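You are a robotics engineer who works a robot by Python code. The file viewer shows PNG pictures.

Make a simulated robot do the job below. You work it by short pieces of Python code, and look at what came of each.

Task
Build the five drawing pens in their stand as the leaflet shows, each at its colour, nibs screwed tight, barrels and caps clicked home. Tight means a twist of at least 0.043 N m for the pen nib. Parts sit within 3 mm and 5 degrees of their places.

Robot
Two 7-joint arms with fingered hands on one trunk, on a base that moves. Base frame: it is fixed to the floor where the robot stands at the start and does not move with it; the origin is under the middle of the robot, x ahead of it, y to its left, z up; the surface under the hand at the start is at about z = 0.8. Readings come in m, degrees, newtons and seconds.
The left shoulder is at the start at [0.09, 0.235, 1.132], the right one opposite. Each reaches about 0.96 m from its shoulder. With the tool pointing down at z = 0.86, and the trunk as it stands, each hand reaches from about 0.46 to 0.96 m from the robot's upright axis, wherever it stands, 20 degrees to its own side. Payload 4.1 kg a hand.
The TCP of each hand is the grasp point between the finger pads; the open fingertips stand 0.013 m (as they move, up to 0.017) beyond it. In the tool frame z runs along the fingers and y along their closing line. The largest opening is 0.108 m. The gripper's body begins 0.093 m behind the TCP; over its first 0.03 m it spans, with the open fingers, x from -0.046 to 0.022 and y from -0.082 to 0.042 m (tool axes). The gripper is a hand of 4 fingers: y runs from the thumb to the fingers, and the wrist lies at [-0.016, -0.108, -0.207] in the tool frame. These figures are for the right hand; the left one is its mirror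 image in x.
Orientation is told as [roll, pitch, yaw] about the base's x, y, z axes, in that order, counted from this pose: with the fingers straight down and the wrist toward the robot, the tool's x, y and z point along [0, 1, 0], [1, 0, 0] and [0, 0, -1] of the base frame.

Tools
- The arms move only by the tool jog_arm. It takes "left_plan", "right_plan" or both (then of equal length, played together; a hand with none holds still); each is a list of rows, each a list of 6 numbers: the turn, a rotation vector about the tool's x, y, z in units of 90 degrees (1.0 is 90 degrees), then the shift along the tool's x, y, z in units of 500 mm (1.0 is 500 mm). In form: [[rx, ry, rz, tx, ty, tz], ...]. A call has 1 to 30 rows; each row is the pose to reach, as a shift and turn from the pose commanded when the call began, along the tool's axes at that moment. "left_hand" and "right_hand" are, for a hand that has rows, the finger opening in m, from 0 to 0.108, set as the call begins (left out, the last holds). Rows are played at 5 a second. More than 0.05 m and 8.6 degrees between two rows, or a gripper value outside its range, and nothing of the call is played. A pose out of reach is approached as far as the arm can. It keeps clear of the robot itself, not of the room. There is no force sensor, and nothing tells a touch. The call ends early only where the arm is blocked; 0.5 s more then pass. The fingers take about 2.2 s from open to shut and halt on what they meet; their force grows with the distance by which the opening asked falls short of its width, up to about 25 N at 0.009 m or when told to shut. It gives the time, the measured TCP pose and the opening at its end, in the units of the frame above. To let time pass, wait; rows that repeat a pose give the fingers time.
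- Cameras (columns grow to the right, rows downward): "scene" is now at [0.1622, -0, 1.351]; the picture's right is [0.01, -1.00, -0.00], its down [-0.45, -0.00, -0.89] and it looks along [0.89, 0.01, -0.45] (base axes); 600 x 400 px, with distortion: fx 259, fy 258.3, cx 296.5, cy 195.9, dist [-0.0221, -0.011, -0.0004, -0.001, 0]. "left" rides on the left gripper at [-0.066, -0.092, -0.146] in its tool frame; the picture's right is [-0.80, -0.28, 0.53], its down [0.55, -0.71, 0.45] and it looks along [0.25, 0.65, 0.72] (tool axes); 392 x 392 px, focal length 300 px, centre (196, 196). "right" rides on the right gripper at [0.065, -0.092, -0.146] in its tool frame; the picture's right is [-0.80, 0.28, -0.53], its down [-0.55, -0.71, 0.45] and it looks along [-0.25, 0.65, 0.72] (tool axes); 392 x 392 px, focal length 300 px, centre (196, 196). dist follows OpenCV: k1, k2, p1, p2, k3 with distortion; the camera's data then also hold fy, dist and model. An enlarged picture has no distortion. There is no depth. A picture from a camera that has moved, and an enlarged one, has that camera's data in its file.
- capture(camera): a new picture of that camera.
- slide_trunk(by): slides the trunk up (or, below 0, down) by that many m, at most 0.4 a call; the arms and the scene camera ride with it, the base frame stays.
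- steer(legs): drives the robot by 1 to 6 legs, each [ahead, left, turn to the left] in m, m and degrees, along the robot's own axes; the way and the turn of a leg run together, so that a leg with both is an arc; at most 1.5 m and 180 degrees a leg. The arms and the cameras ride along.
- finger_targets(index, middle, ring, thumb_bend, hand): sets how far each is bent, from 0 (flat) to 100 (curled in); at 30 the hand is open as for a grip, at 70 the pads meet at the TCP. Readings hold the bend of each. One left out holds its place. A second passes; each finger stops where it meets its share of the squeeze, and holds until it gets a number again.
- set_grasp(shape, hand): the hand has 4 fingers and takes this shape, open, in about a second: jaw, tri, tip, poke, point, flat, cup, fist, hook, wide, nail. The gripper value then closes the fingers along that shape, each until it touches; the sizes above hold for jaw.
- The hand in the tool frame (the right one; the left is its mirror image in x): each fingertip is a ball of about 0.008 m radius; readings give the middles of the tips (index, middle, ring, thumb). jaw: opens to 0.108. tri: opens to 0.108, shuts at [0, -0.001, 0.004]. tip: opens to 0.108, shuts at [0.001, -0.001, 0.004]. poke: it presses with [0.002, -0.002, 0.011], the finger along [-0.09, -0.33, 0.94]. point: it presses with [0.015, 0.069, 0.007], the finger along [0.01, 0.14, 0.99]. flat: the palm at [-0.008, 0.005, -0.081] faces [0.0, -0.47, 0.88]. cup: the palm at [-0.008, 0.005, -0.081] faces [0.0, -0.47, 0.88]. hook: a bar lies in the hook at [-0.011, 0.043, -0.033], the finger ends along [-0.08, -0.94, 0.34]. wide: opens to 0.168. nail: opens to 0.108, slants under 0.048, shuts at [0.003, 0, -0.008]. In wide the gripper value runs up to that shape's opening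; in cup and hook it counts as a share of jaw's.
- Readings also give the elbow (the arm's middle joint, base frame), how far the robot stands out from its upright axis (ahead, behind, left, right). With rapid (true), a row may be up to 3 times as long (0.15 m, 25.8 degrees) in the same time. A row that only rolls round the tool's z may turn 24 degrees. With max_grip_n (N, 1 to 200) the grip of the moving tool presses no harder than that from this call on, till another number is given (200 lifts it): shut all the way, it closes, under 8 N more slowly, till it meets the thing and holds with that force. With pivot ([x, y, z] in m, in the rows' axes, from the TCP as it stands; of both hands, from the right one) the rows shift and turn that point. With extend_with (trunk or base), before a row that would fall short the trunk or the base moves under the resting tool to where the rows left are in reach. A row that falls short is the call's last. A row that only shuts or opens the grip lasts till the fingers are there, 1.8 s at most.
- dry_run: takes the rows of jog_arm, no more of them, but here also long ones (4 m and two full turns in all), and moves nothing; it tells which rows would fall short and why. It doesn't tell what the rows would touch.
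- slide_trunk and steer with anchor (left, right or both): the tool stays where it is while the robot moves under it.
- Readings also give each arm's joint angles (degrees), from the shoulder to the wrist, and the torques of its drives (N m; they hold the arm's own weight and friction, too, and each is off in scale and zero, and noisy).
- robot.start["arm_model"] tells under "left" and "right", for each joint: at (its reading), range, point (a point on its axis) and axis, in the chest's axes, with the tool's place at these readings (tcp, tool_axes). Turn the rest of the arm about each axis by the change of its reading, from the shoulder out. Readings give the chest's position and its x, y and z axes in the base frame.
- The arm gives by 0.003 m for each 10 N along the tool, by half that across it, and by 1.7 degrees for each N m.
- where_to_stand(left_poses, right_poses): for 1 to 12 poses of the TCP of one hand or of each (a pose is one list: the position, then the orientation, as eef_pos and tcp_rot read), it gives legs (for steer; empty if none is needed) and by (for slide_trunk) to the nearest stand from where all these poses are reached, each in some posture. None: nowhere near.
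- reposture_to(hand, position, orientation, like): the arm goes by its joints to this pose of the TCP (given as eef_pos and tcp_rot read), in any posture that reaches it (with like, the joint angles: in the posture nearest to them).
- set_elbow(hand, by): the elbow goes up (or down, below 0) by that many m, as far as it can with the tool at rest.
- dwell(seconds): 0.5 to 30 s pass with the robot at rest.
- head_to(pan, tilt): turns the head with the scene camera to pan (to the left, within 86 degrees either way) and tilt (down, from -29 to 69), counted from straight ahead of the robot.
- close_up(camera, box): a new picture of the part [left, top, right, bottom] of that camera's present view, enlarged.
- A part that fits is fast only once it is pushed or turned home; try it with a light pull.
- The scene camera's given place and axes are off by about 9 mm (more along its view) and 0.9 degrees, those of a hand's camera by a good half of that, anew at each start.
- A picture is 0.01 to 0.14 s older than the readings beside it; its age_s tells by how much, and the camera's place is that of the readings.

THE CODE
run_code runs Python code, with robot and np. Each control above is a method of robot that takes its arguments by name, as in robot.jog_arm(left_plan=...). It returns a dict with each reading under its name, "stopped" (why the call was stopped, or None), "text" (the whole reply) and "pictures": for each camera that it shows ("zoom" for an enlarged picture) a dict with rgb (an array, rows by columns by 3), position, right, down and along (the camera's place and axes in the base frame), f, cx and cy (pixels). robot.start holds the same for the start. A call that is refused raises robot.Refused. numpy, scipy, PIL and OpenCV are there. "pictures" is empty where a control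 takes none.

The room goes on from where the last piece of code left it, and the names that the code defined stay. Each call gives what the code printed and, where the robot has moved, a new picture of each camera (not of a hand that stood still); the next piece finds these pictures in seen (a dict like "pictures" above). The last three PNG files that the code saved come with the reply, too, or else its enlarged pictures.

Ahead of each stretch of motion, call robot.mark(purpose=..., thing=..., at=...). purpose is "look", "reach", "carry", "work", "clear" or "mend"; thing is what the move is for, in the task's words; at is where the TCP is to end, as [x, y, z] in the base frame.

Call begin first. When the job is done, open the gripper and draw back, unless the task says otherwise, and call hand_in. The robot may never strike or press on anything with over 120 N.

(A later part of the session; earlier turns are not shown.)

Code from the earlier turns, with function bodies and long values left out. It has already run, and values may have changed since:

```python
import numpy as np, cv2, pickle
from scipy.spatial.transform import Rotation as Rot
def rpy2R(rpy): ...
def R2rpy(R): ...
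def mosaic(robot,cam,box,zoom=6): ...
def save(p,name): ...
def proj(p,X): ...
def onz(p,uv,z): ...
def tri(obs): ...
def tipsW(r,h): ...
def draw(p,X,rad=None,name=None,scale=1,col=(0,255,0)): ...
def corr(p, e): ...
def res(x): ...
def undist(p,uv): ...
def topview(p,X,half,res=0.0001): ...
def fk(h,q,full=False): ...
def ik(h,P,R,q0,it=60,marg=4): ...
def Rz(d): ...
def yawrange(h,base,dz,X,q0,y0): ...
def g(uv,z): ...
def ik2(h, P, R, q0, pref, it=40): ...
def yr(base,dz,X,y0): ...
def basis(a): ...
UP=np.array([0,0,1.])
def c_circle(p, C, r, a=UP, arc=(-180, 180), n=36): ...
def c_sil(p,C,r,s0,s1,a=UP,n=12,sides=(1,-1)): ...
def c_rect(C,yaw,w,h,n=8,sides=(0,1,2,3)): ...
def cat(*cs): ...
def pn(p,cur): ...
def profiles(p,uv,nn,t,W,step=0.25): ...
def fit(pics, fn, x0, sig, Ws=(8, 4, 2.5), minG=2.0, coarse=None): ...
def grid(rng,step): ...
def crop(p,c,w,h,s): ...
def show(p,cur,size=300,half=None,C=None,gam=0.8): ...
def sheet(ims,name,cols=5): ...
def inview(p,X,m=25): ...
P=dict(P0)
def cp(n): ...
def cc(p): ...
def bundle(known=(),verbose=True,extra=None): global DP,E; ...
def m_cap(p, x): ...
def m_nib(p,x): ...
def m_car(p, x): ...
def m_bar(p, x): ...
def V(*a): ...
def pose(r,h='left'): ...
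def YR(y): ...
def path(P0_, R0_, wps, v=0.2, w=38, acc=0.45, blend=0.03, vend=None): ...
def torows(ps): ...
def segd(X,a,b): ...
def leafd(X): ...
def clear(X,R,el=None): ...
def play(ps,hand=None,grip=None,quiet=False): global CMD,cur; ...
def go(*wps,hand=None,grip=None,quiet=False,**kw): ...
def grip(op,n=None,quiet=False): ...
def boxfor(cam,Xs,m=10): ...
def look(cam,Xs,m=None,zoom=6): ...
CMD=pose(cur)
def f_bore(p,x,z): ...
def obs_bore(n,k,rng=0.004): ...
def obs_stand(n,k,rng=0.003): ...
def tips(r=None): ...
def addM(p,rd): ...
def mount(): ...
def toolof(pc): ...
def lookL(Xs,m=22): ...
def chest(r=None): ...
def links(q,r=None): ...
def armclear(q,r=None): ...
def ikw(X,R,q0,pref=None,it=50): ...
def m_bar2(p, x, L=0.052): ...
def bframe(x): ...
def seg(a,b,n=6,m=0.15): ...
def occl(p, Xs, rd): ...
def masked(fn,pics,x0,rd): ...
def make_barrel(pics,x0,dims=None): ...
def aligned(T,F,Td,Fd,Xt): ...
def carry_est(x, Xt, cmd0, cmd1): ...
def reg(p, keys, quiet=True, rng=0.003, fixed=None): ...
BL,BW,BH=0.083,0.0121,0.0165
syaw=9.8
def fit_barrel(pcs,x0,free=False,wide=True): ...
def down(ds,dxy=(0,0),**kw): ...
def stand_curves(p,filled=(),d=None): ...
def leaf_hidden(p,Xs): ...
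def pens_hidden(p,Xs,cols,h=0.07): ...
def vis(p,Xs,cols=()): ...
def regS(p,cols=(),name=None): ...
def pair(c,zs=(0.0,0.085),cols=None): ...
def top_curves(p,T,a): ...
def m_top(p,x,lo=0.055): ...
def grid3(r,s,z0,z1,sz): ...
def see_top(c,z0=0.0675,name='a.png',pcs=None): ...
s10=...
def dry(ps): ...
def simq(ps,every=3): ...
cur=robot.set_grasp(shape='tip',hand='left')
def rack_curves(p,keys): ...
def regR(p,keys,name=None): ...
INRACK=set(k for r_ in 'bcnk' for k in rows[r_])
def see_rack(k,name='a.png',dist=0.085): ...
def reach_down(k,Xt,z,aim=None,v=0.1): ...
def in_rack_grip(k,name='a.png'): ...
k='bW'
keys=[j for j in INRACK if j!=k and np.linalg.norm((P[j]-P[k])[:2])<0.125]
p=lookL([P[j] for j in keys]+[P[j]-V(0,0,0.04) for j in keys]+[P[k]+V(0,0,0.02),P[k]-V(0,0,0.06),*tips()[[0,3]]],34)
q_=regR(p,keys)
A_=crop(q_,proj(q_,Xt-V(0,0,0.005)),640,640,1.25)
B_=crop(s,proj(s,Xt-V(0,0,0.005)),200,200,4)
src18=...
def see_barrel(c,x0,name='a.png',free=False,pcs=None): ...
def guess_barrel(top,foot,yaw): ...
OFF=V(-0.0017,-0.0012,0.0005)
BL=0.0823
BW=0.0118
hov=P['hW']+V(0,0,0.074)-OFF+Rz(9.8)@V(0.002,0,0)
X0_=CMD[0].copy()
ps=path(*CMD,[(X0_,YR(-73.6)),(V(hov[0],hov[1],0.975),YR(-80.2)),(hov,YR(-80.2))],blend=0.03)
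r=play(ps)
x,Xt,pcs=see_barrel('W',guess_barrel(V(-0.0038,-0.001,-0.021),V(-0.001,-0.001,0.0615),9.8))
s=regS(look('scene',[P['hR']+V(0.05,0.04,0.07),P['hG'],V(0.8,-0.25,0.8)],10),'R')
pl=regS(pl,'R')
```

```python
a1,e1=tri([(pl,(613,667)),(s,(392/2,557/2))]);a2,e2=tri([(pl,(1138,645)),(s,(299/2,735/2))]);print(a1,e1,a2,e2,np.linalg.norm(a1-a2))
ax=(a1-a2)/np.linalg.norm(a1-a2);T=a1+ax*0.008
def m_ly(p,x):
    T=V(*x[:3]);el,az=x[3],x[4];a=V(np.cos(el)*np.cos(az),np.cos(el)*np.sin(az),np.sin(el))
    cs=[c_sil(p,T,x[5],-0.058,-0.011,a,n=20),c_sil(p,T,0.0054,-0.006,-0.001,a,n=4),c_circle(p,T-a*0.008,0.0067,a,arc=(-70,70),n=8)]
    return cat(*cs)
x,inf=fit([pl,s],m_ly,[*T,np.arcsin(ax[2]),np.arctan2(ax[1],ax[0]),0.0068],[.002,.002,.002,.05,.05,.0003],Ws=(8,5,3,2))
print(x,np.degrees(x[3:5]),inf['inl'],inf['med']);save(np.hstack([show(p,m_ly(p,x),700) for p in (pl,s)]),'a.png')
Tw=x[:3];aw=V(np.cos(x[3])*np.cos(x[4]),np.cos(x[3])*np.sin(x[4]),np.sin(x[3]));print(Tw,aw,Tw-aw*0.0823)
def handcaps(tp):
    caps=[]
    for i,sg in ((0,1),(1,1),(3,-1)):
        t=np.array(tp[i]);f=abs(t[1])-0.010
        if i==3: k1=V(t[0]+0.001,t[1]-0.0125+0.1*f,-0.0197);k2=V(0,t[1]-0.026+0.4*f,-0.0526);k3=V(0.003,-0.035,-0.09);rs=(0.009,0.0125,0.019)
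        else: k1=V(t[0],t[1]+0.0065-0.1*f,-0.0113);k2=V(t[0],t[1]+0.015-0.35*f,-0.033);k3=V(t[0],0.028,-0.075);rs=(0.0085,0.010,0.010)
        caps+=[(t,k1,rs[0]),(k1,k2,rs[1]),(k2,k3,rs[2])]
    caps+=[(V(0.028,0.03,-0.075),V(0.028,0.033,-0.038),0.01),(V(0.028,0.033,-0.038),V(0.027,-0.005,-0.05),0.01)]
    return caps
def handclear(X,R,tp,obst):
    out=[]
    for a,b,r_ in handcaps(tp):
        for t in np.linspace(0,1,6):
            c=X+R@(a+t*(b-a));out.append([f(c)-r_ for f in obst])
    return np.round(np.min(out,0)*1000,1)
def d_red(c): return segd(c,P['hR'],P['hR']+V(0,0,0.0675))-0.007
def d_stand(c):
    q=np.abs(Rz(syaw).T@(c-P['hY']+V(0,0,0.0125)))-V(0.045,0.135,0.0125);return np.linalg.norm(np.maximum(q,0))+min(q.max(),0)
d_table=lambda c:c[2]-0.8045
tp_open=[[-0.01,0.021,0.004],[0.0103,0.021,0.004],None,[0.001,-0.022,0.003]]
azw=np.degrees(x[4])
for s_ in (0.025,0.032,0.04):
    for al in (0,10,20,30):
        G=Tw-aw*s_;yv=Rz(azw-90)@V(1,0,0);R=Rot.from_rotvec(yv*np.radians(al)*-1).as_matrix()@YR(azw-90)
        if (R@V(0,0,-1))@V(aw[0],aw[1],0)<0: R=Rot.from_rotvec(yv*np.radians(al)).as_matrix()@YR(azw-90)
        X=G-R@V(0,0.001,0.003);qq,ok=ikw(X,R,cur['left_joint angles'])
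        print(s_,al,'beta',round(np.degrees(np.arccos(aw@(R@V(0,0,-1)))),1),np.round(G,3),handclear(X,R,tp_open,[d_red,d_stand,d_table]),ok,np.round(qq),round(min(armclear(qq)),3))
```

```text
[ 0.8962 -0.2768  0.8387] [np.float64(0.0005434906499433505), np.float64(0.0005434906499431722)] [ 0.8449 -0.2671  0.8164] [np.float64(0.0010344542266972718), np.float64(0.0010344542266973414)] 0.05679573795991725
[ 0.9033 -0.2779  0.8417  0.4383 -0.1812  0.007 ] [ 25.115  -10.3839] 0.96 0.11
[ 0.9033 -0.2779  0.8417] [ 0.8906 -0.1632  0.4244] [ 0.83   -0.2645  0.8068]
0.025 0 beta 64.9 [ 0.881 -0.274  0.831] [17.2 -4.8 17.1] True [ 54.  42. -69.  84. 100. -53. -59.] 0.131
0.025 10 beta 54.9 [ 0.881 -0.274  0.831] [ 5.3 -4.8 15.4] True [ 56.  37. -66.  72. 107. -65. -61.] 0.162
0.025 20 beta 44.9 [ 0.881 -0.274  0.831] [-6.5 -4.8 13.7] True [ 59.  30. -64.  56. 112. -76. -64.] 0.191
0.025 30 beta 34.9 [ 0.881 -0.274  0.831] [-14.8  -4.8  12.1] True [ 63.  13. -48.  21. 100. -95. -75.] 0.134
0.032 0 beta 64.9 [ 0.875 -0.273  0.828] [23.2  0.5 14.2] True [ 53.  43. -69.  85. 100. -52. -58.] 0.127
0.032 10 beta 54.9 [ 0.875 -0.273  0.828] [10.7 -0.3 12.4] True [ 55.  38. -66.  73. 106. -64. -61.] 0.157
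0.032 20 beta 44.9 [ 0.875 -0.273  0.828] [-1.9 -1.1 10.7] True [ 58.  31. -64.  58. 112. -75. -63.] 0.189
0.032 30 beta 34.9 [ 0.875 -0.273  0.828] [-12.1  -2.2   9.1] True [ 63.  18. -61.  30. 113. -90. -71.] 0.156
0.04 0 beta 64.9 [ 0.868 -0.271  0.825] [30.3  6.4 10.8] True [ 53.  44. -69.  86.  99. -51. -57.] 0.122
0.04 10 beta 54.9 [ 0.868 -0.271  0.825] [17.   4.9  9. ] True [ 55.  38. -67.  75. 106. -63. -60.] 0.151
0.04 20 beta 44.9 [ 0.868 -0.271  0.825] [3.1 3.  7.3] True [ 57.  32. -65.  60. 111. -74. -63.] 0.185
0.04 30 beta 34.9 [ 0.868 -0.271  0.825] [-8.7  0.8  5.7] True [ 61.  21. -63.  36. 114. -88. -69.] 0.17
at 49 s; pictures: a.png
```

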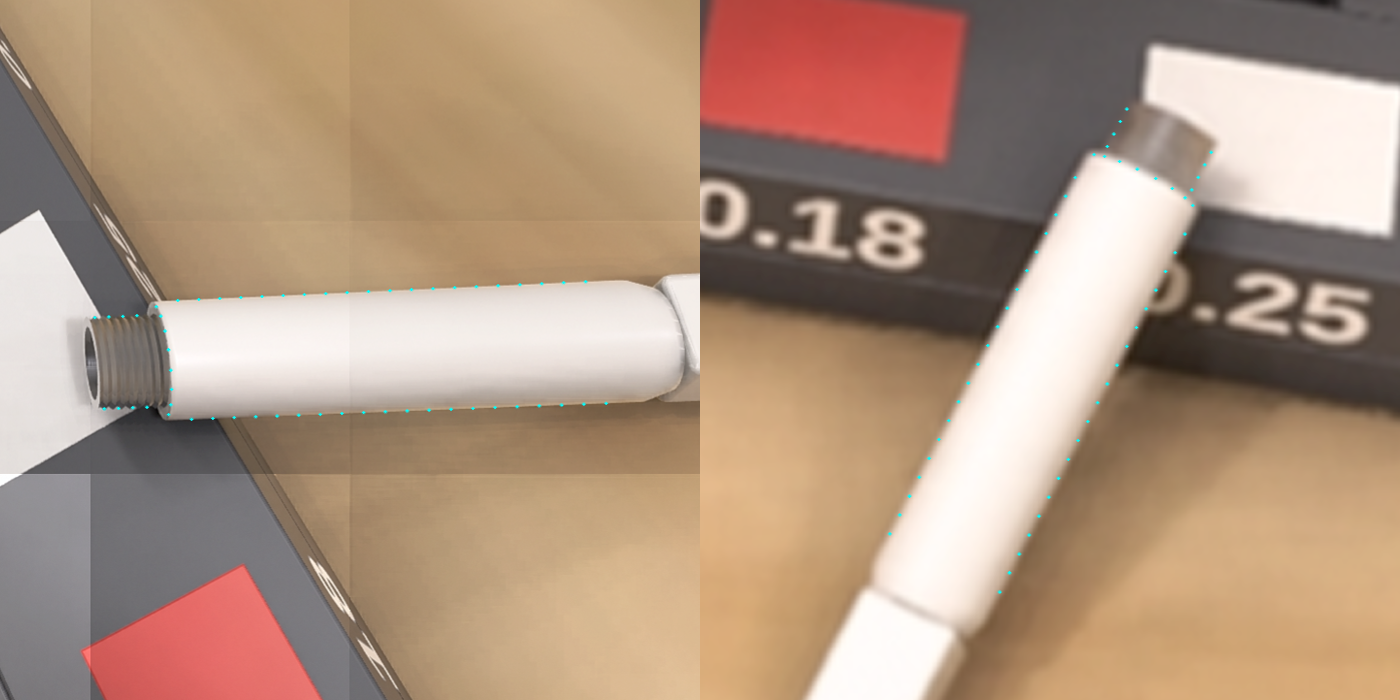

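```python
for nm in ('top_curves',):
    pass
new2=r'''
def top_curves(p,T,a):
    cs=[c_circle(p,T,0.00428 if p['cam']!='scene' else 0.0041,a,n=20),c_circle(p,T-a*0.008,0.0055,a,arc=(-60,60),n=8),c_sil(p,T,0.00545,-0.005,-0.001,a,n=4),c_circle(p,T,0.0055,a,arc=(100,260),n=8)]
    if p['cam']!='scene': cs+=[c_circle(p,T-a*0.0083,0.0069,a,arc=(92,125),n=4),c_circle(p,T-a*0.0083,0.0069,a,arc=(235,268),n=4)]
    else: cs=cs[:3]
    return cs
def m_top(p,x,lo=0.055):
    T=V(*x[:3]);a=V(x[3],x[4],1);a/=np.linalg.norm(a)
    return cat(*top_curves(p,T,a),c_sil(p,T,0.0069,-lo,-0.011,a,n=20))
'''+s10.replace('0.00675','0.0069').replace("k1=t[i]+V(0,sg*0.011,-0.016);k2=t[i]+V(0.002,sg*0.024,-0.040);k3=t[i]+V(0.003,sg*0.03,-0.085)","k1,k2,k3=(t[i]+V(0,-0.0125,-0.022),t[i]+V(0.001,-0.025,-0.055),t[i]+V(0.003,-0.025,-0.09)) if i==3 else (t[i]+V(0,0.0065,-0.016),t[i]+V(0,0.015,-0.037),t[i]+V(0,0.018,-0.08))")+r'''
def fingers(i,m,t,ring=None):
    global cur
    kw=dict(index=i,middle=m,thumb_bend=t,hand='left')
    if ring is not None: kw['ring']=ring
    cur=robot.finger_targets(**{k:v for k,v in kw.items() if v is not None});r=cur
    print('t',r['t'],'open',r['left_opening'],'bend',r['left_bend'],'tips',np.round(np.array(r['left_fingertips'])[[0,1,3]]*1000,1).tolist(),'err',np.round((pose(r)[0]-CMD[0])*1000,1),r['stopped'] or '')
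'''
open('h.py','a').write(new2); exec(new2)
G=Tw-aw*0.041;yv=Rz(azw-90)@V(1,0,0)
Rg=Rot.from_rotvec(-yv*np.radians(15)).as_matrix()@YR(azw-90);print(R2rpy(Rg),Rg@V(0,0,-1),np.degrees(np.arccos(aw@(Rg@V(0,0,-1)))))
Xg=G-Rg@V(0,-0.0005,0.0035);Xh=Xg+V(0,0,0.065)
wide=[[-0.01,0.061,0.004],[0.0103,0.062,0.004],None,[0.007,-0.061,0.003]]
print(handclear(Xg,Rg,tp_open,[d_red,d_stand,d_table]),handclear(Xh,Rg,wide,[d_red,d_stand,d_table]),[handclear(Xg+V(0,0,z),Rg,tp_open,[d_red,d_stand])for z in (0.01,0.02,0.04)])
robot.mark(purpose='mend',thing='white pen barrel',at=list(Xg))
ps=path(*CMD,[(Xh-OFF,Rg)],v=0.15);print(dry(ps))
r=play(ps,grip=6,hand=0.02)
cur=robot.set_grasp(shape='tri',hand='left')
pl=lookL([P['pR'],P['pG'],P['hR']+V(0.04,0.04,0),Tw,Tw-aw*0.085],30);pl=regS(pl,'R');Xt,Rt=toolof(pl);print(Xt-CMD[0])
save(show(pl,m_ly(pl,x),800),'a.png')
```

```text
[ -15.        0.     -100.3839] [ 0.2546 -0.0467  0.9659] 49.8849934115958
[11.2  5.2  8.2] [29.5 49.3 73.2] [array([13.7,  9.4]), array([16.5, 14.4]), array([22.7, 30.2])]
every row is in reach
t 51.5 cmd [ 0.8693 -0.2707  0.8922] err mm [-2.4  0.5  0.3] rot [-15.3, -0.1, -100.5] open 0.0181 elb [0.691, 0.0256, 1.1986] q [60, 42, -68, 79, 113, -68, -54] clr 0.15  
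reg left 157 0.18 0.3 shift [-1.8  2.6  0.2] turn [0.47 0.03 0.32]
[-0.0003 -0.0012 -0.0005]
at 52 s; pictures: scene, left, a.png
```

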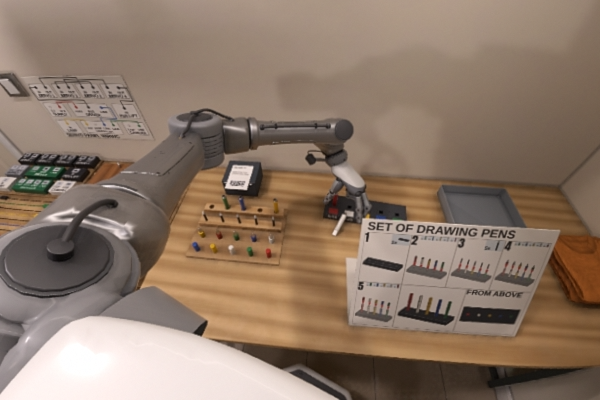

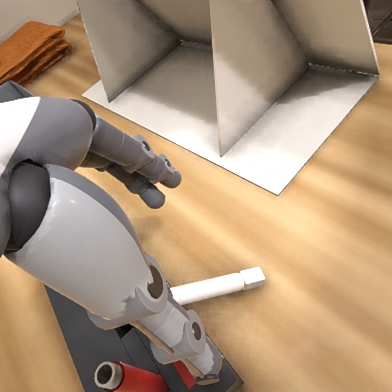

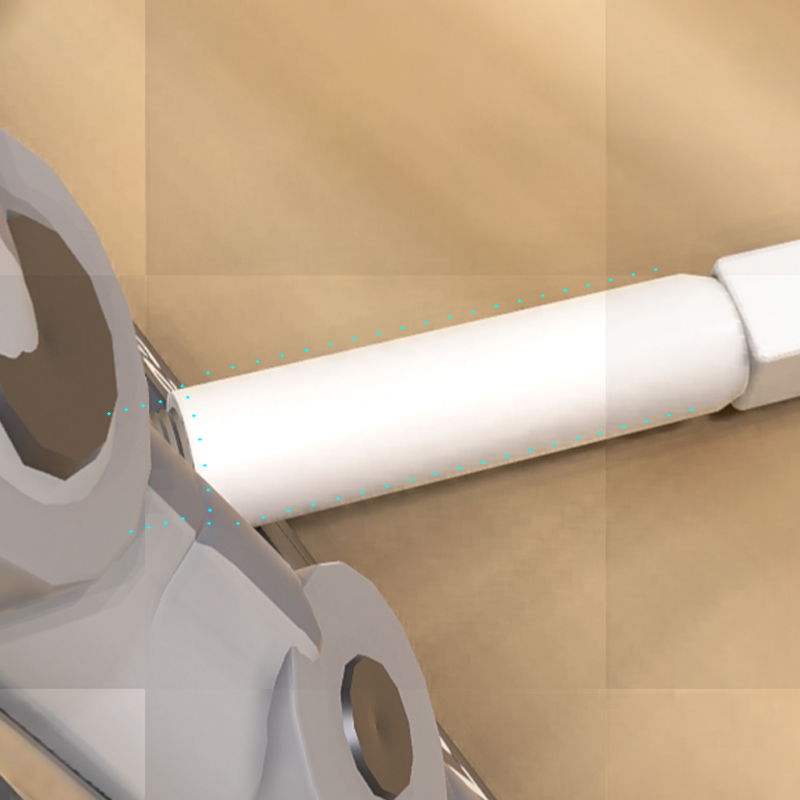

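```python
OFF=V(-0.002,0.0002,0.0004)
ds=[1,3,6,10,15,21,28,36,44,51,57,61,64,65]
X,R=CMD;tgt=Xg-OFF
r=play([(X+(tgt-X)*d/65,R) for d in ds],hand=0.028)
print(r['left_fingertips'])
pl=cc(lookL([Tw,Tw-aw*0.085,*tips()[[0,1,3]]],30));s=regS(look('scene',[P['hR']+V(0.05,0.04,0.07),P['hG'],V(0.8,-0.25,0.8)],10),'R')
Xt,Rt=toolof(pl)
fn=masked(m_ly,[pl],x,cur);x2,inf=fit([pl],fn,x,[.002,.002,.0003,1e-4,1e-4,1e-5],Ws=(10,6,3,2));print((x2-x)[:3]*1000,inf['inl'])
print('grip point in tool',Rt.T@(x2[:3]-aw*0.041-Xt)*1000)
save(np.hstack([show(pl,fn(pl,x2),700,half=0.05),show(s,m_ly(s,x),700,half=0.05)]),'a.png')
```

```text
t 55.7 cmd [ 0.8696 -0.2721  0.8273] err mm [-2.   0.9 -0. ] rot [-15.3, -0.1, -100.5] open 0.0281 elb [0.6887, -0.0001, 1.1579] q [56, 36, -68, 70, 110, -67, -61] clr 0.181  
[[-0.0092, 0.0222, 0.0037], [0.0095, 0.0224, 0.0053], [0.0272, -0.0066, -0.0578], [0.0004, -0.022, 0.0025]]
reg scene 100 0.82 0.14 shift [ 0.8  0.1 -0.6] turn [ 0.01 -0.04  0.03]
[ 0.4202  0.9881 -0.4067] 0.79
grip point in tool [-0.0004 -1.1309  3.4312]
at 56 s; pictures: scene, left, a.png
```

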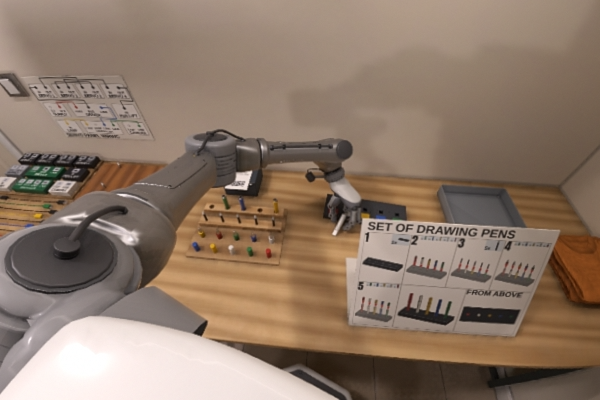

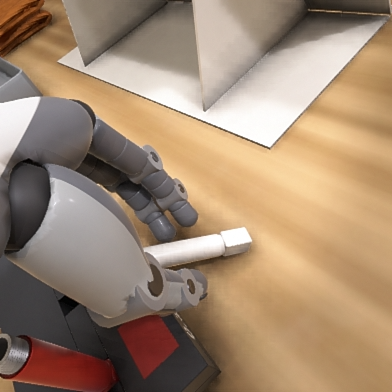

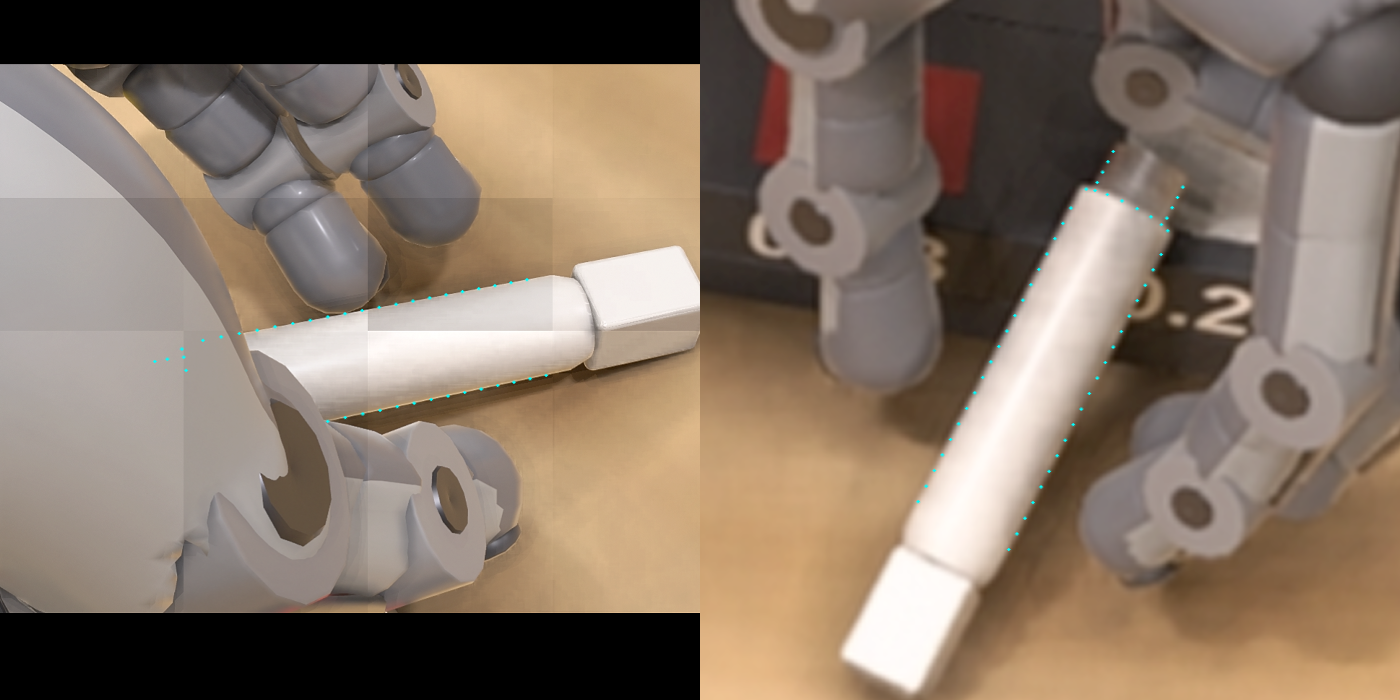

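```python
fingers(66.3,67.1,76)
pl=cc(lookL([Tw,Tw-aw*0.085,*tips()[[0,1,3]]],30));s=cc(look('scene',[Tw+V(0,0,0.04),Tw-aw*0.085],14))
save(np.hstack([show(pl,fn(pl,x2) if False else m_ly(pl,x2),700,half=0.05),show(s,m_ly(s,x),700,half=0.05)]),'a.png')
```

```text
t 57.0 open 0.0119 bend [63.0, 63.0, 95.0, 65.0] tips [[-9.3, 16.7, 4.9], [9.9, 16.0, 5.2], [-1.2, -8.2, 1.5]] err [-2.   0.9  0.2]
at 57 s; pictures: scene, left, a.png
```

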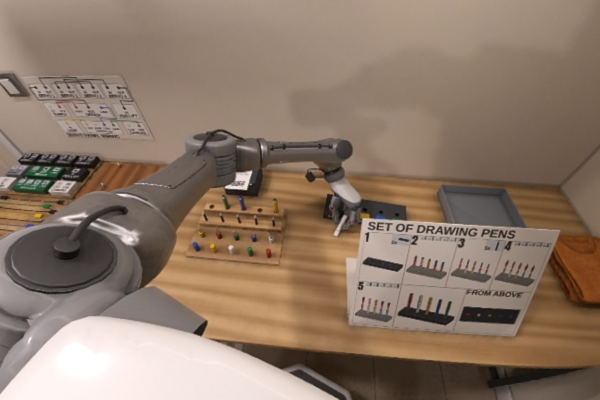

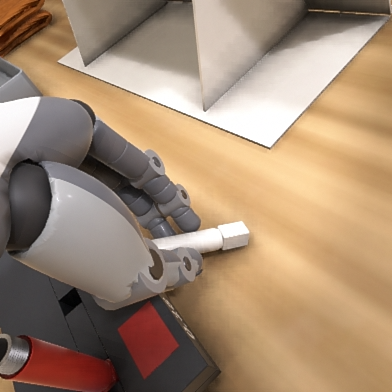

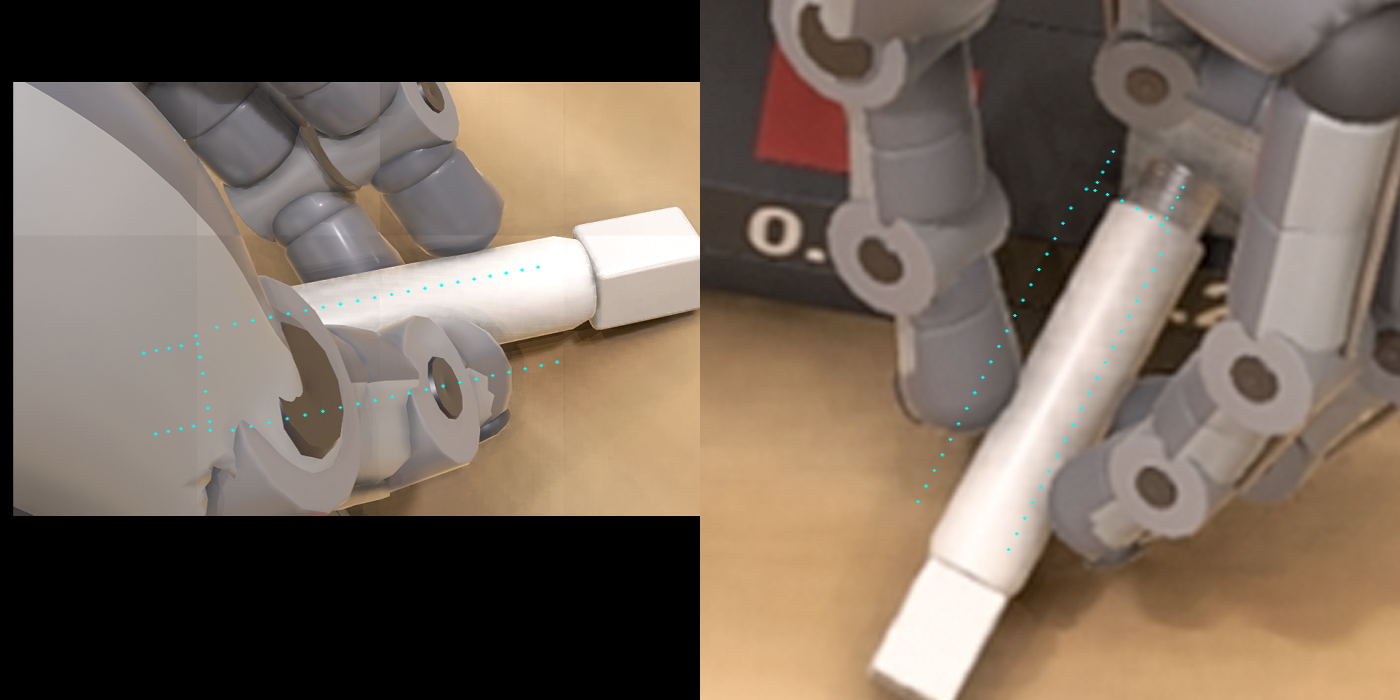

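```python
r=down([-3,-9,-17,-25,-31,-34]);print(r['left_fingertips'],r['left_bend'])
Xn=pose(cur)[0]
pl=cc(lookL([Xn+aw*0.045,Xn-aw*0.05,*tips()[[0,1,3]]],30));s=cc(look('scene',[Xn+aw*0.045,Xn-aw*0.05],14))
A_=crop(pl,proj(pl,Xn-aw*0.005),900,900,0.8);B_=crop(s,proj(s,Xn),240,240,3)
save(np.hstack([A_['rgb'],B_['rgb']]),'a.png')
```

```text
t 58.7 cmd [ 0.8696 -0.2721  0.8613] err mm [-1.9  1.5  2.2] rot [-15.2, -0.1, -100.5] open 0.0112 elb [0.6914, 0.0165, 1.1786] q [59, 40, -68, 75, 112, -67, -57] clr 0.163  
[[-0.0099, 0.0175, 0.0054], [0.009, 0.0173, 0.0063], [0.0272, -0.0066, -0.0578], [-0.0012, -0.0075, 0.002]] [62.0, 61.0, 95.0, 66.0]
at 59 s; pictures: scene, left, a.png
```

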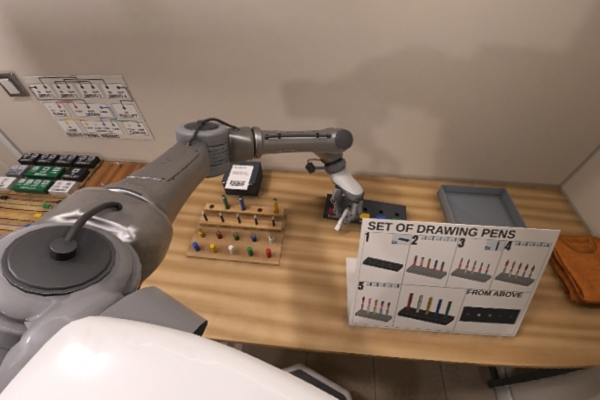

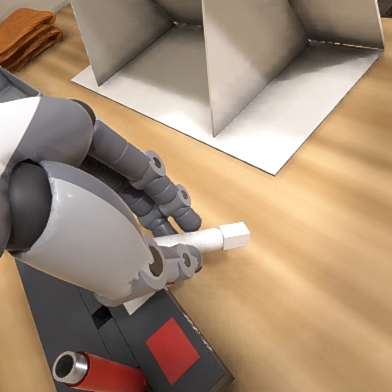

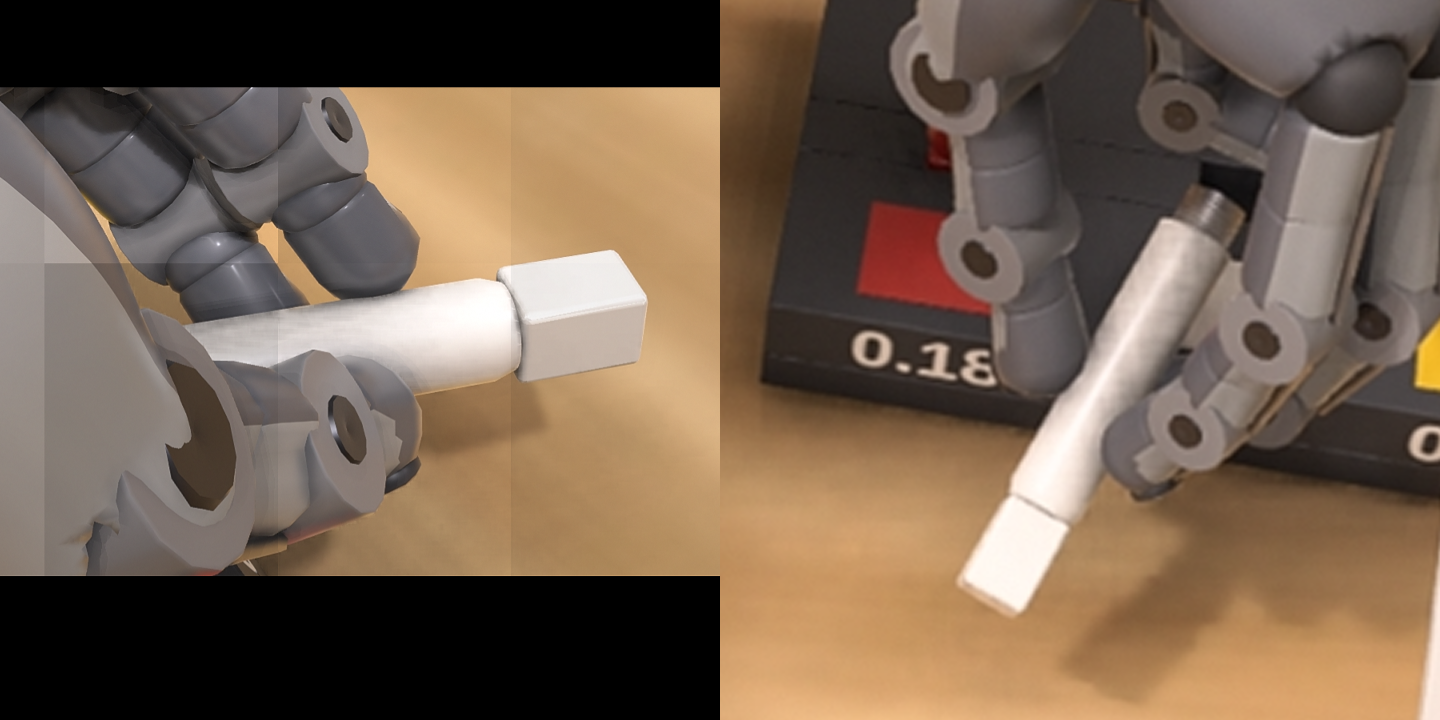

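```python
src19=r'''
def make_gen(pics,T0,F0,withtop=True):
    # pose as a small change of (T0,F0): x = shift(3), turn(3) about the barrel's middle
    sel={}
    for p in pics:
        d=F0.T@(p['position']-(T0-F0[:,2]*0.08));sel[id(p)]=(1 if d[0]>0 else -1,1 if d[1]>0 else -1,abs(d[0])/np.hypot(d[0],d[1]),abs(d[1])/np.hypot(d[0],d[1]),d[2]/np.linalg.norm(d))
    def TF(x):
        F=Rot.from_rotvec(x[3:6]).as_matrix()@F0;return T0-F0[:,2]*0.045+x[:3]+F[:,2]*0.045,F
    def fn(p,x):
        T,F=TF(x);L,w,h=BL,BW,BH;a=F[:,2];sx,sy,fx,fy,dz=sel[id(p)];co=lambda i,j,z:T+F@V(i*w/2,j*w/2,-L+z)
        cs=[c_sil(p,T,0.0069,-L+h+0.005,-0.011,a,n=18)]+(top_curves(p,T,a) if dz>0.35 else [c_sil(p,T,0.00545,-0.006,-0.001,a,n=4),c_circle(p,T-a*0.008,0.0069,a,arc=(-60,60),n=8)])
        if fx>0.15: cs+=[seg(co(sx,-1,0),co(sx,1,0)),seg(co(sx,-sy,0),co(sx,-sy,h))]
        if fy>0.15: cs+=[seg(co(-1,sy,0),co(1,sy,0)),seg(co(-sx,sy,0),co(-sx,sy,h))]
        cs+=[seg(co(sx,sy,0),co(sx,sy,h))]
        return cat(*cs)
    return fn,TF
def fit_gen(pcs,T,F,twists=(0,),Wss=((14,10),(8,6),(5,4),(3,2))):
    best=None
    for tw in twists:
        T1,F1=T,F@Rz(tw)
        for Ws in Wss:
            f0,TF=make_gen(pcs,T1,F1);fn=masked(f0,pcs,np.zeros(6),cur)
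            x,inf=fit(pcs,fn,np.zeros(6),[.003]*3+[.08]*3,Ws=Ws);T1,F1=TF(x)
        sc=inf['inl']-0.2*inf['med']
        if best is None or sc>best[0]: best=(sc,T1,F1,inf,[fn(p,x) for p in pcs])
    return best[1:]
def report(T,F,Xt,Rt):
    a=Rt.T@F[:,2];print(' in tool: top',np.round(Rt.T@(T-Xt)*1000,1),'foot',np.round(Rt.T@(T-F[:,2]*BL-Xt)*1000,1),'beta',round(np.degrees(np.arccos(-a[2])),1),'face',np.round(Rt.T@F[:,0],2),'tool-cmd',np.round((Xt-CMD[0])*1000,1),'tips',np.round(np.array(cur['left_fingertips'])[[0,1,3]]*1000,1).tolist())
'''
open('h.py','a').write(src19); exec(src19)
Xt,Rt=toolof(pl)
u=np.cross(aw,UP);u/=np.linalg.norm(u);F0=np.c_[u,np.cross(aw,u),aw]
T,F,inf,cv_=fit_gen([pl,s],Tw+V(0,0,0.036)+Rt[:,1]*0.006,F0,twists=(0,18,36,54,72))
print(inf['inl'],inf['med']);report(T,F,Xt,Rt)
save(np.hstack([show(p,c,700) for p,c in zip((pl,s),cv_)]),'a.png')
tp=cur['left_fingertips']
for kq in range(4):
    for zf in (0.012,-0.015):
        X,R=aligned(T,F,P['hW']+V(0,0,zf+BL),Rz(syaw+90*kq),Xt)
        qq,ok=ikw(X,R,cur['left_joint angles'],it=90)
        print(kq,zf,np.round(R2rpy(R)),'wrist',np.round(X+R@V(0.016,-0.108,-0.207),2),handclear(X+OFF,R,tp,[d_red,d_stand]),ok,np.round(qq),round(min(armclear(qq)),3),'low',round(min(min(a[2],b[2])-r_ for a,b,r_ in links(qq)),3))
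```

```text
0.59 0.25
 in tool: top [ 30.4   8.  -22.2] foot [-32.8   4.4  30.4] beta 50.3 face [0.53 0.52 0.67] tool-cmd [-1.4  1.5  1.2] tips [[-9.9, 17.5, 5.4], [9.0, 17.3, 6.3], [-1.2, -7.5, 2.0]]
0 0.012 [ 50.  -3. -49.] wrist [ 0.75 -0.29  1.02] [27.3 36.8] True [ 42.  35. -77.  97. -15. -69.  35.] -0.0 low 0.901
0 -0.015 [ 50.  -3. -49.] wrist [ 0.75 -0.29  1.  ] [27.3  9.8] True [ 41.  33. -78.  92. -17. -66.  37.] 0.011 low 0.874
1 0.012 [50. -3. 41.] wrist [ 0.95 -0.48  1.02] [25.2 36.8] False [  79.   -6. -127.   30.   88. -101.   84.] 0.016 low 0.911
1 -0.015 [50. -3. 41.] wrist [ 0.95 -0.48  1.  ] [25.2  9.8] False [  76.   -7. -127.   27.   87.  -99.   84.] 0.001 low 0.892
2 0.012 [ 50.  -3. 131.] wrist [ 1.14 -0.28  1.02] [ 5.8 36.8] False [  68.   15.  -47.   25.   92. -110. -163.] 0.151 low 0.931
2 -0.015 [ 50.  -3. 131.] wrist [ 1.14 -0.28  1.  ] [5.7 9.8] False [  67.   14.  -50.   24.   92. -110. -163.] 0.141 low 0.911
3 0.012 [  50.   -3. -139.] wrist [ 0.93 -0.09  1.02] [-1.6 36.8] True [  42.   40.  -42.   76.  114.  -61. -136.] 0.2 low 0.901
3 -0.015 [  50.   -3. -139.] wrist [ 0.93 -0.09  1.  ] [-12.    9.8] True [  41.   37.  -41.   72.  114.  -62. -140.] 0.213 low 0.874
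at 59 s; pictures: a.png
```

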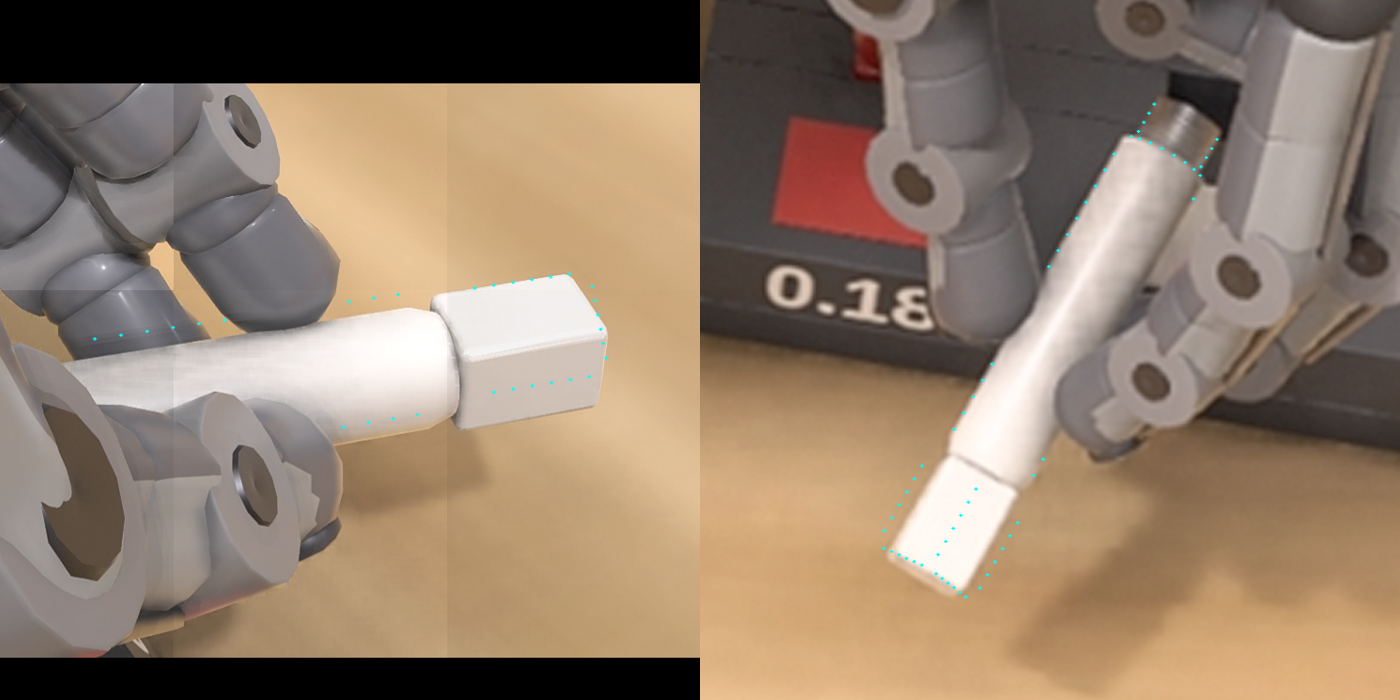

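```python
cs=[tri([(A_,a),(B_,(b[0]-720,b[1]))]) for a,b in (((499,271),(1066,523)),((613,251),(1022,608)),((645,301),(959,576)),((527,320),(1010,494)))]
for c in cs: print(c[0],round(c[1][0]*1000,1))
c=np.array([c[0] for c in cs]);a=(c[0]+c[3]-c[1]-c[2]);print('foot h',np.linalg.norm(a)/2);a/=np.linalg.norm(a);u=c[0]+c[1]-c[2]-c[3];u-=a*(u@a);u/=np.linalg.norm(u);F0=np.c_[u,np.cross(a,u),a]
nrm=F0[:,1]*np.sign(F0[2,1]);T0=(c[1]+c[2])/2-nrm*0.0057+a*0.082
T,F,inf,cv_=fit_gen([pl,s],T0,F0,twists=(0,-8,8))
print(inf['inl'],inf['med']);report(T,F,Xt,Rt)
save(np.hstack([show(p,c,700) for p,c in zip((pl,s),cv_)]),'a.png')
for kq in range(4):
    for zf in (0.012,-0.015):
        X,R=aligned(T,F,P['hW']+V(0,0,zf+BL),Rz(syaw+90*kq),Xt)
        qq,ok=ikw(X,R,cur['left_joint angles'],it=90)
        print(kq,zf,np.round(R2rpy(R)),'wrist',np.round(X+R@V(0.016,-0.108,-0.207),2),handclear(X+OFF,R,tp,[d_red,d_stand]),ok,np.round(qq),round(min(armclear(qq)),3),'low',round(min(min(a[2],b[2])-r_ for a,b,r_ in links(qq)),3))
```

```text
[ 0.8416 -0.2766  0.8511] 0.5
[ 0.8264 -0.2737  0.844 ] 0.6
[ 0.8275 -0.2623  0.8467] 0.0
[ 0.8425 -0.2661  0.8534] 0.2
foot h 0.01691825725182113
0.68 0.56
 in tool: top [ 31.8   7.5 -19.7] foot [-31.8   3.6  32.4] beta 50.8 face [0.1  0.98 0.2 ] tool-cmd [-1.4  1.5  1.2] tips [[-9.9, 17.5, 5.4], [9.0, 17.3, 6.3], [-1.2, -7.5, 2.0]]
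0 0.012 [51. -3. -3.] wrist [ 0.82 -0.43  1.02] [35.8 37.3] True [  45.    9.  -64.   67.  -14. -102.   46.] -0.003 low 0.899
0 -0.015 [51. -3. -3.] wrist [ 0.82 -0.43  1.  ] [35.8 10.3] True [ 45.   8. -68.  64. -12. -99.  50.] 0.005 low 0.872
1 0.012 [51. -3. 87.] wrist [ 1.09 -0.41  1.02] [23.2 37.3] False [  75.    4.  -70.   13.   89. -110. -167.] 0.098 low 0.941
1 -0.015 [51. -3. 87.] wrist [ 1.09 -0.41  1.  ] [22.4 10.3] False [  74.    3.  -73.   13.   89. -110. -167.] 0.083 low 0.922
2 0.012 [ 51.  -3. 177.] wrist [ 1.07 -0.14  1.02] [ 0.2 37.3] False [  67.   15.  -26.   11.   90. -110. -167.] 0.165 low 0.914
2 -0.015 [ 51.  -3. 177.] wrist [ 1.07 -0.14  1.  ] [-5.2 10.3] False [  58.   19.  -26.   31.   92. -110. -163.] 0.18 low 0.895
3 0.012 [ 51.  -3. -93.] wrist [ 0.79 -0.16  1.02] [ 7.7 37.3] True [ 36.  48. -69.  98.   0. -17.  -2.] 0.127 low 0.899
3 -0.015 [ 51.  -3. -93.] wrist [ 0.79 -0.16  1.  ] [ 7.4 10.3] True [ 34.  45. -67.  93.  -2. -14.  -3.] 0.138 low 0.872
at 59 s; pictures: a.png
```

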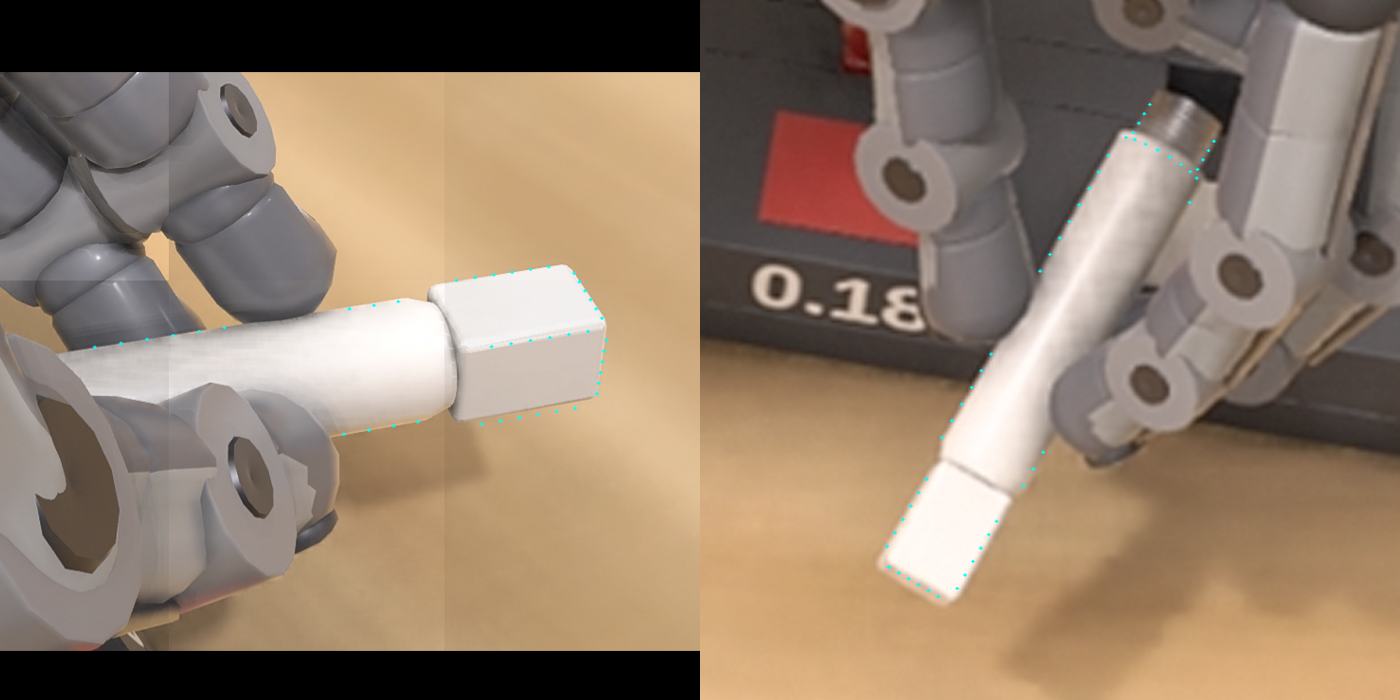

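```python
def d_rack(c): return min(segd(c,P[k]+V(0,0,0.026 if k[0]=='n' else 0),V(*P[k][:2],0.8))-0.008 for k in INRACK)
X1,R1=aligned(T,F,P['hW']+V(0,0,0.010+BL),Rz(syaw+270),Xt)
Rm=Rot.from_rotvec(Rot.from_matrix(R1@CMD[1].T).as_rotvec()*0.75).as_matrix()@CMD[1]
ps=path(*CMD,[(V(0.885,-0.285,0.895),Rm),(X1+V(0,0,0.008),R1),(X1,R1)],v=0.12,w=30,blend=0.025)
print(len(ps),dry(ps));qq=np.array(cur['left_joint angles'])
Tl,Fl=Rt.T@(T-Xt),Rt.T@F
for X,R in ps:
    qq,ok=ikw(X,R,qq,it=16);Tt=X+OFF+R@Tl;Ft=R@Fl
    print(np.round(qq).astype(int),ok,handclear(X+OFF,R,tp,[d_red,d_stand]),'foot',round((d_stand(Tt-Ft[:,2]*0.078)-0.008)*1000),'leaf',round(min(armclear(qq)),3),'rack',round(min(d_rack(a+t*(b-a))-r_ for a,b,r_ in links(qq) for t in (0,.33,.66,1)),3))
```

```text
14 every row is in reach
[ 57  40 -66  77 108 -66 -56] True [24.9 26.6] foot 52 leaf 0.162 rack 0.143
[ 55  43 -65  84 103 -61 -53] True [30.2 28.6] foot 48 leaf 0.145 rack 0.142
[ 53  45 -65  91  97 -56 -51] True [35.6 31.4] foot 44 leaf 0.129 rack 0.14
[ 52  47 -65  96  90 -51 -47] True [40.8 34.8] foot 40 leaf 0.115 rack 0.139
[ 50  49 -65 101  82 -46 -43] True [44.3 38.7] foot 36 leaf 0.104 rack 0.138
[ 48  50 -66 105  72 -42 -39] True [45.3 43. ] foot 32 leaf 0.096 rack 0.136
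[ 45  51 -66 108  62 -39 -34] True [46.4 47.5] foot 29 leaf 0.093 rack 0.13
[ 41  51 -65 110  51 -36 -30] True [47.6 49.3] foot 26 leaf 0.093 rack 0.125
[ 38  50 -63 111  41 -34 -28] True [45.8 49.5] foot 22 leaf 0.096 rack 0.118
[ 35  49 -62 109  34 -32 -27] True [37.3 46.8] foot 16 leaf 0.099 rack 0.109
[ 33  47 -60 107  28 -29 -27] True [25.2 45.2] foot 15 leaf 0.103 rack 0.099
[ 31  45 -58 104  23 -26 -28] True [14.2 44. ] foot 14 leaf 0.107 rack 0.089
[ 29  44 -57 102  19 -24 -28] True [ 8.2 41.6] foot 12 leaf 0.11 rack 0.083
[ 29  43 -57 101  19 -23 -28] True [ 7.4 35.3] foot 5 leaf 0.111 rack 0.08
at 59 s; pictures: scene
```

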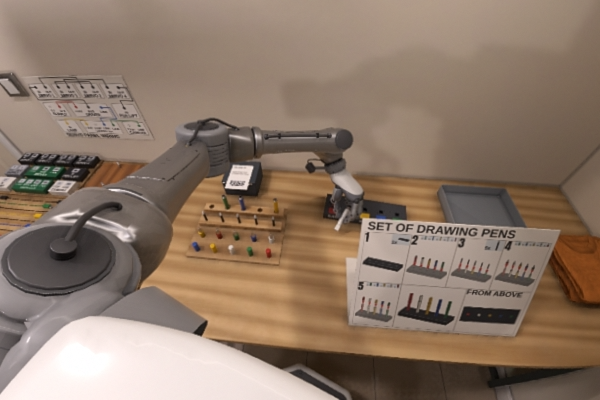

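```python
r=play(ps)
Xn=pose(cur)[0]
pl=lookL([P['p'+k] for k in 'RWYBG']+[P['hW']+V(0,0,0.1),P['hR']+V(0.045,0.04,0),P['hG']+V(0.045,0,0)],30);pl=regS(pl,'RW')
s=cc(look('scene',[Xn+V(0,0,0.06),P['hR'],P['hG']],14))
Xt,Rt=toolof(pl);T,F=Xt+Rt@Tl,Rt@Fl
f0,TF=make_gen([pl,s],T,F)
save(np.hstack([show(p,cat(f0(p,np.zeros(6)),c_rect(P['hW'],syaw,0.013,0.013,n=4)),750) for p in (pl,s)]),'a.png')
```

```text
t 61.9 cmd [ 0.9382 -0.279   0.8834] err mm [-1.7  0.8  0.7] rot [50.9, -2.9, -92.8] open 0.0095 elb [0.5581, 0.0911, 1.0633] q [29, 43, -57, 101, 18, -22, -28] clr 0.117  
reg left 199 0.9 0.17 shift [-0.5  0.8 -0.6] turn [-0.05  0.03  0.01]
at 62 s; pictures: scene, left, a.png
```

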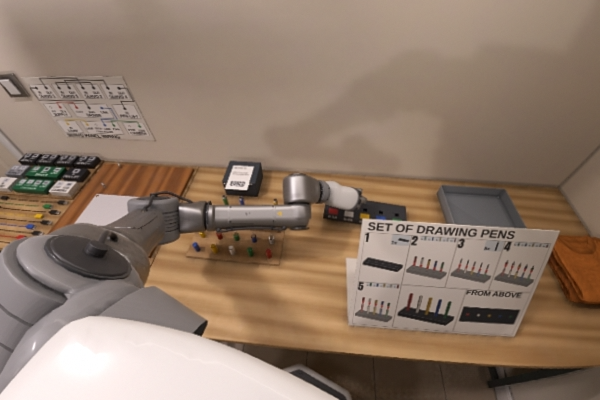

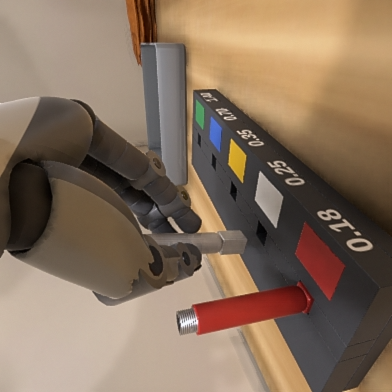

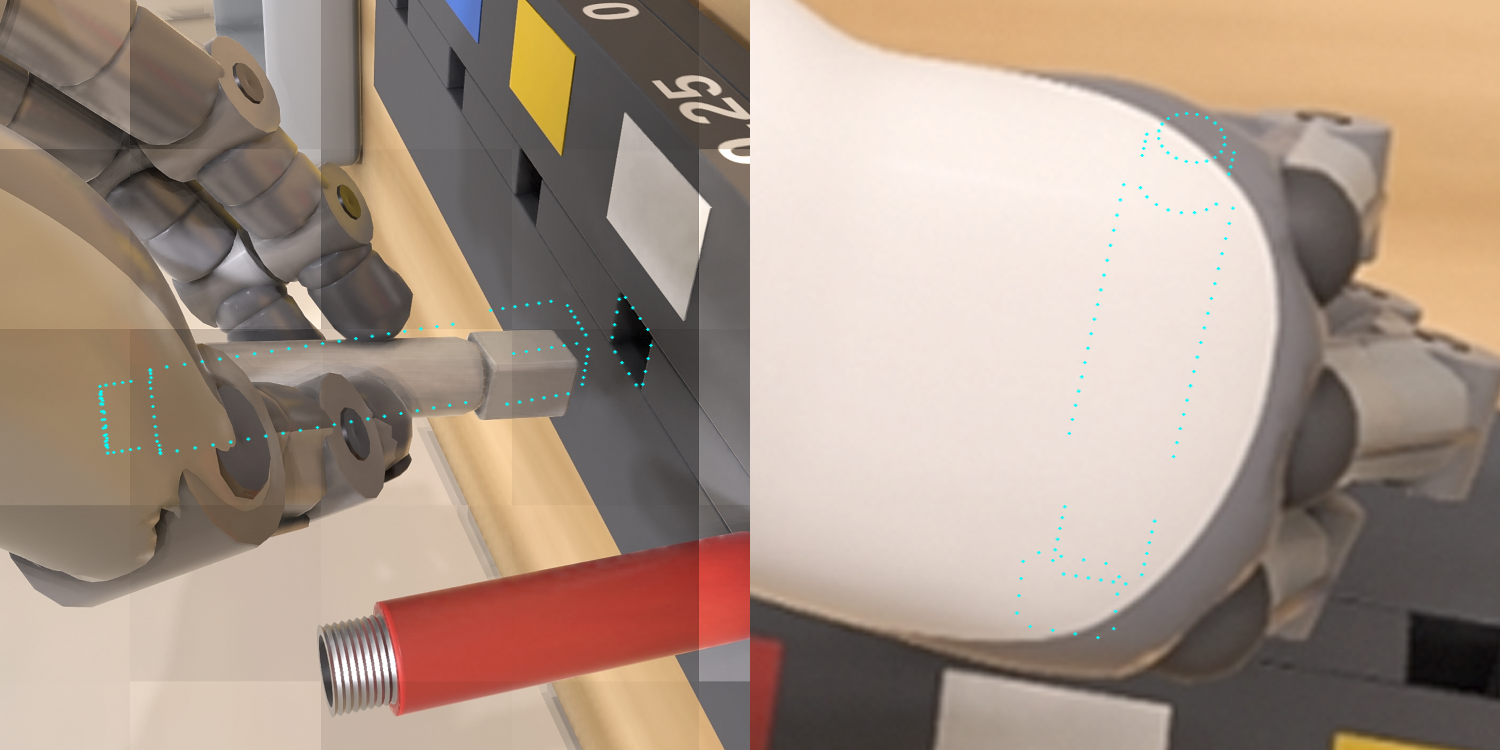

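```python
Rn=rpy2R([10,-3,-93]);Xn=P['hW']+V(0,0,0.064)-OFF
ps=path(*CMD,[(Xn,Rn)],v=0.08,w=20);print(len(ps),dry(ps))
r=play(ps,grip=12);print(r['left_fingertips'],r['left_bend'])
def both(c,X=None,cols=None):
    return pair(c,zs=(0,0.11),cols=cols)
pcs=both('W');Xt,Rt=toolof(pcs[0])
A_=crop(pcs[0],proj(pcs[0],Xt-V(0,0,0.005)),900,900,0.8);B_=crop(pcs[1],proj(pcs[1],Xt),240,240,3)
save(np.hstack([A_['rgb'],B_['rgb']]),'a.png')
```

```text
12 every row is in reach
t 64.8 cmd [ 0.9434 -0.2837  0.8933] err mm [ 0.3 -0.7  0.3] rot [9.8, -3.2, -93.2] open 0.0086 elb [0.6882, 0.0474, 1.2238] q [63, 48, -78, 88, 102, -37, -53] clr 0.174  
[[-0.0089, 0.0165, 0.0054], [0.009, 0.0173, 0.0063], [0.0272, -0.0066, -0.0578], [-0.0019, -0.0054, 0.0018]] [63.0, 61.0, 95.0, 75.0]
reg left 173 0.98 0.13 shift [ 0.9  0.3 -0.7] turn [-0.06  0.02  0.01]
reg scene 137 1.0 0.14 shift [ 0.5  0.1 -0.4] turn [ 0.02 -0.06  0.  ]
at 65 s; pictures: scene, left, a.png
```

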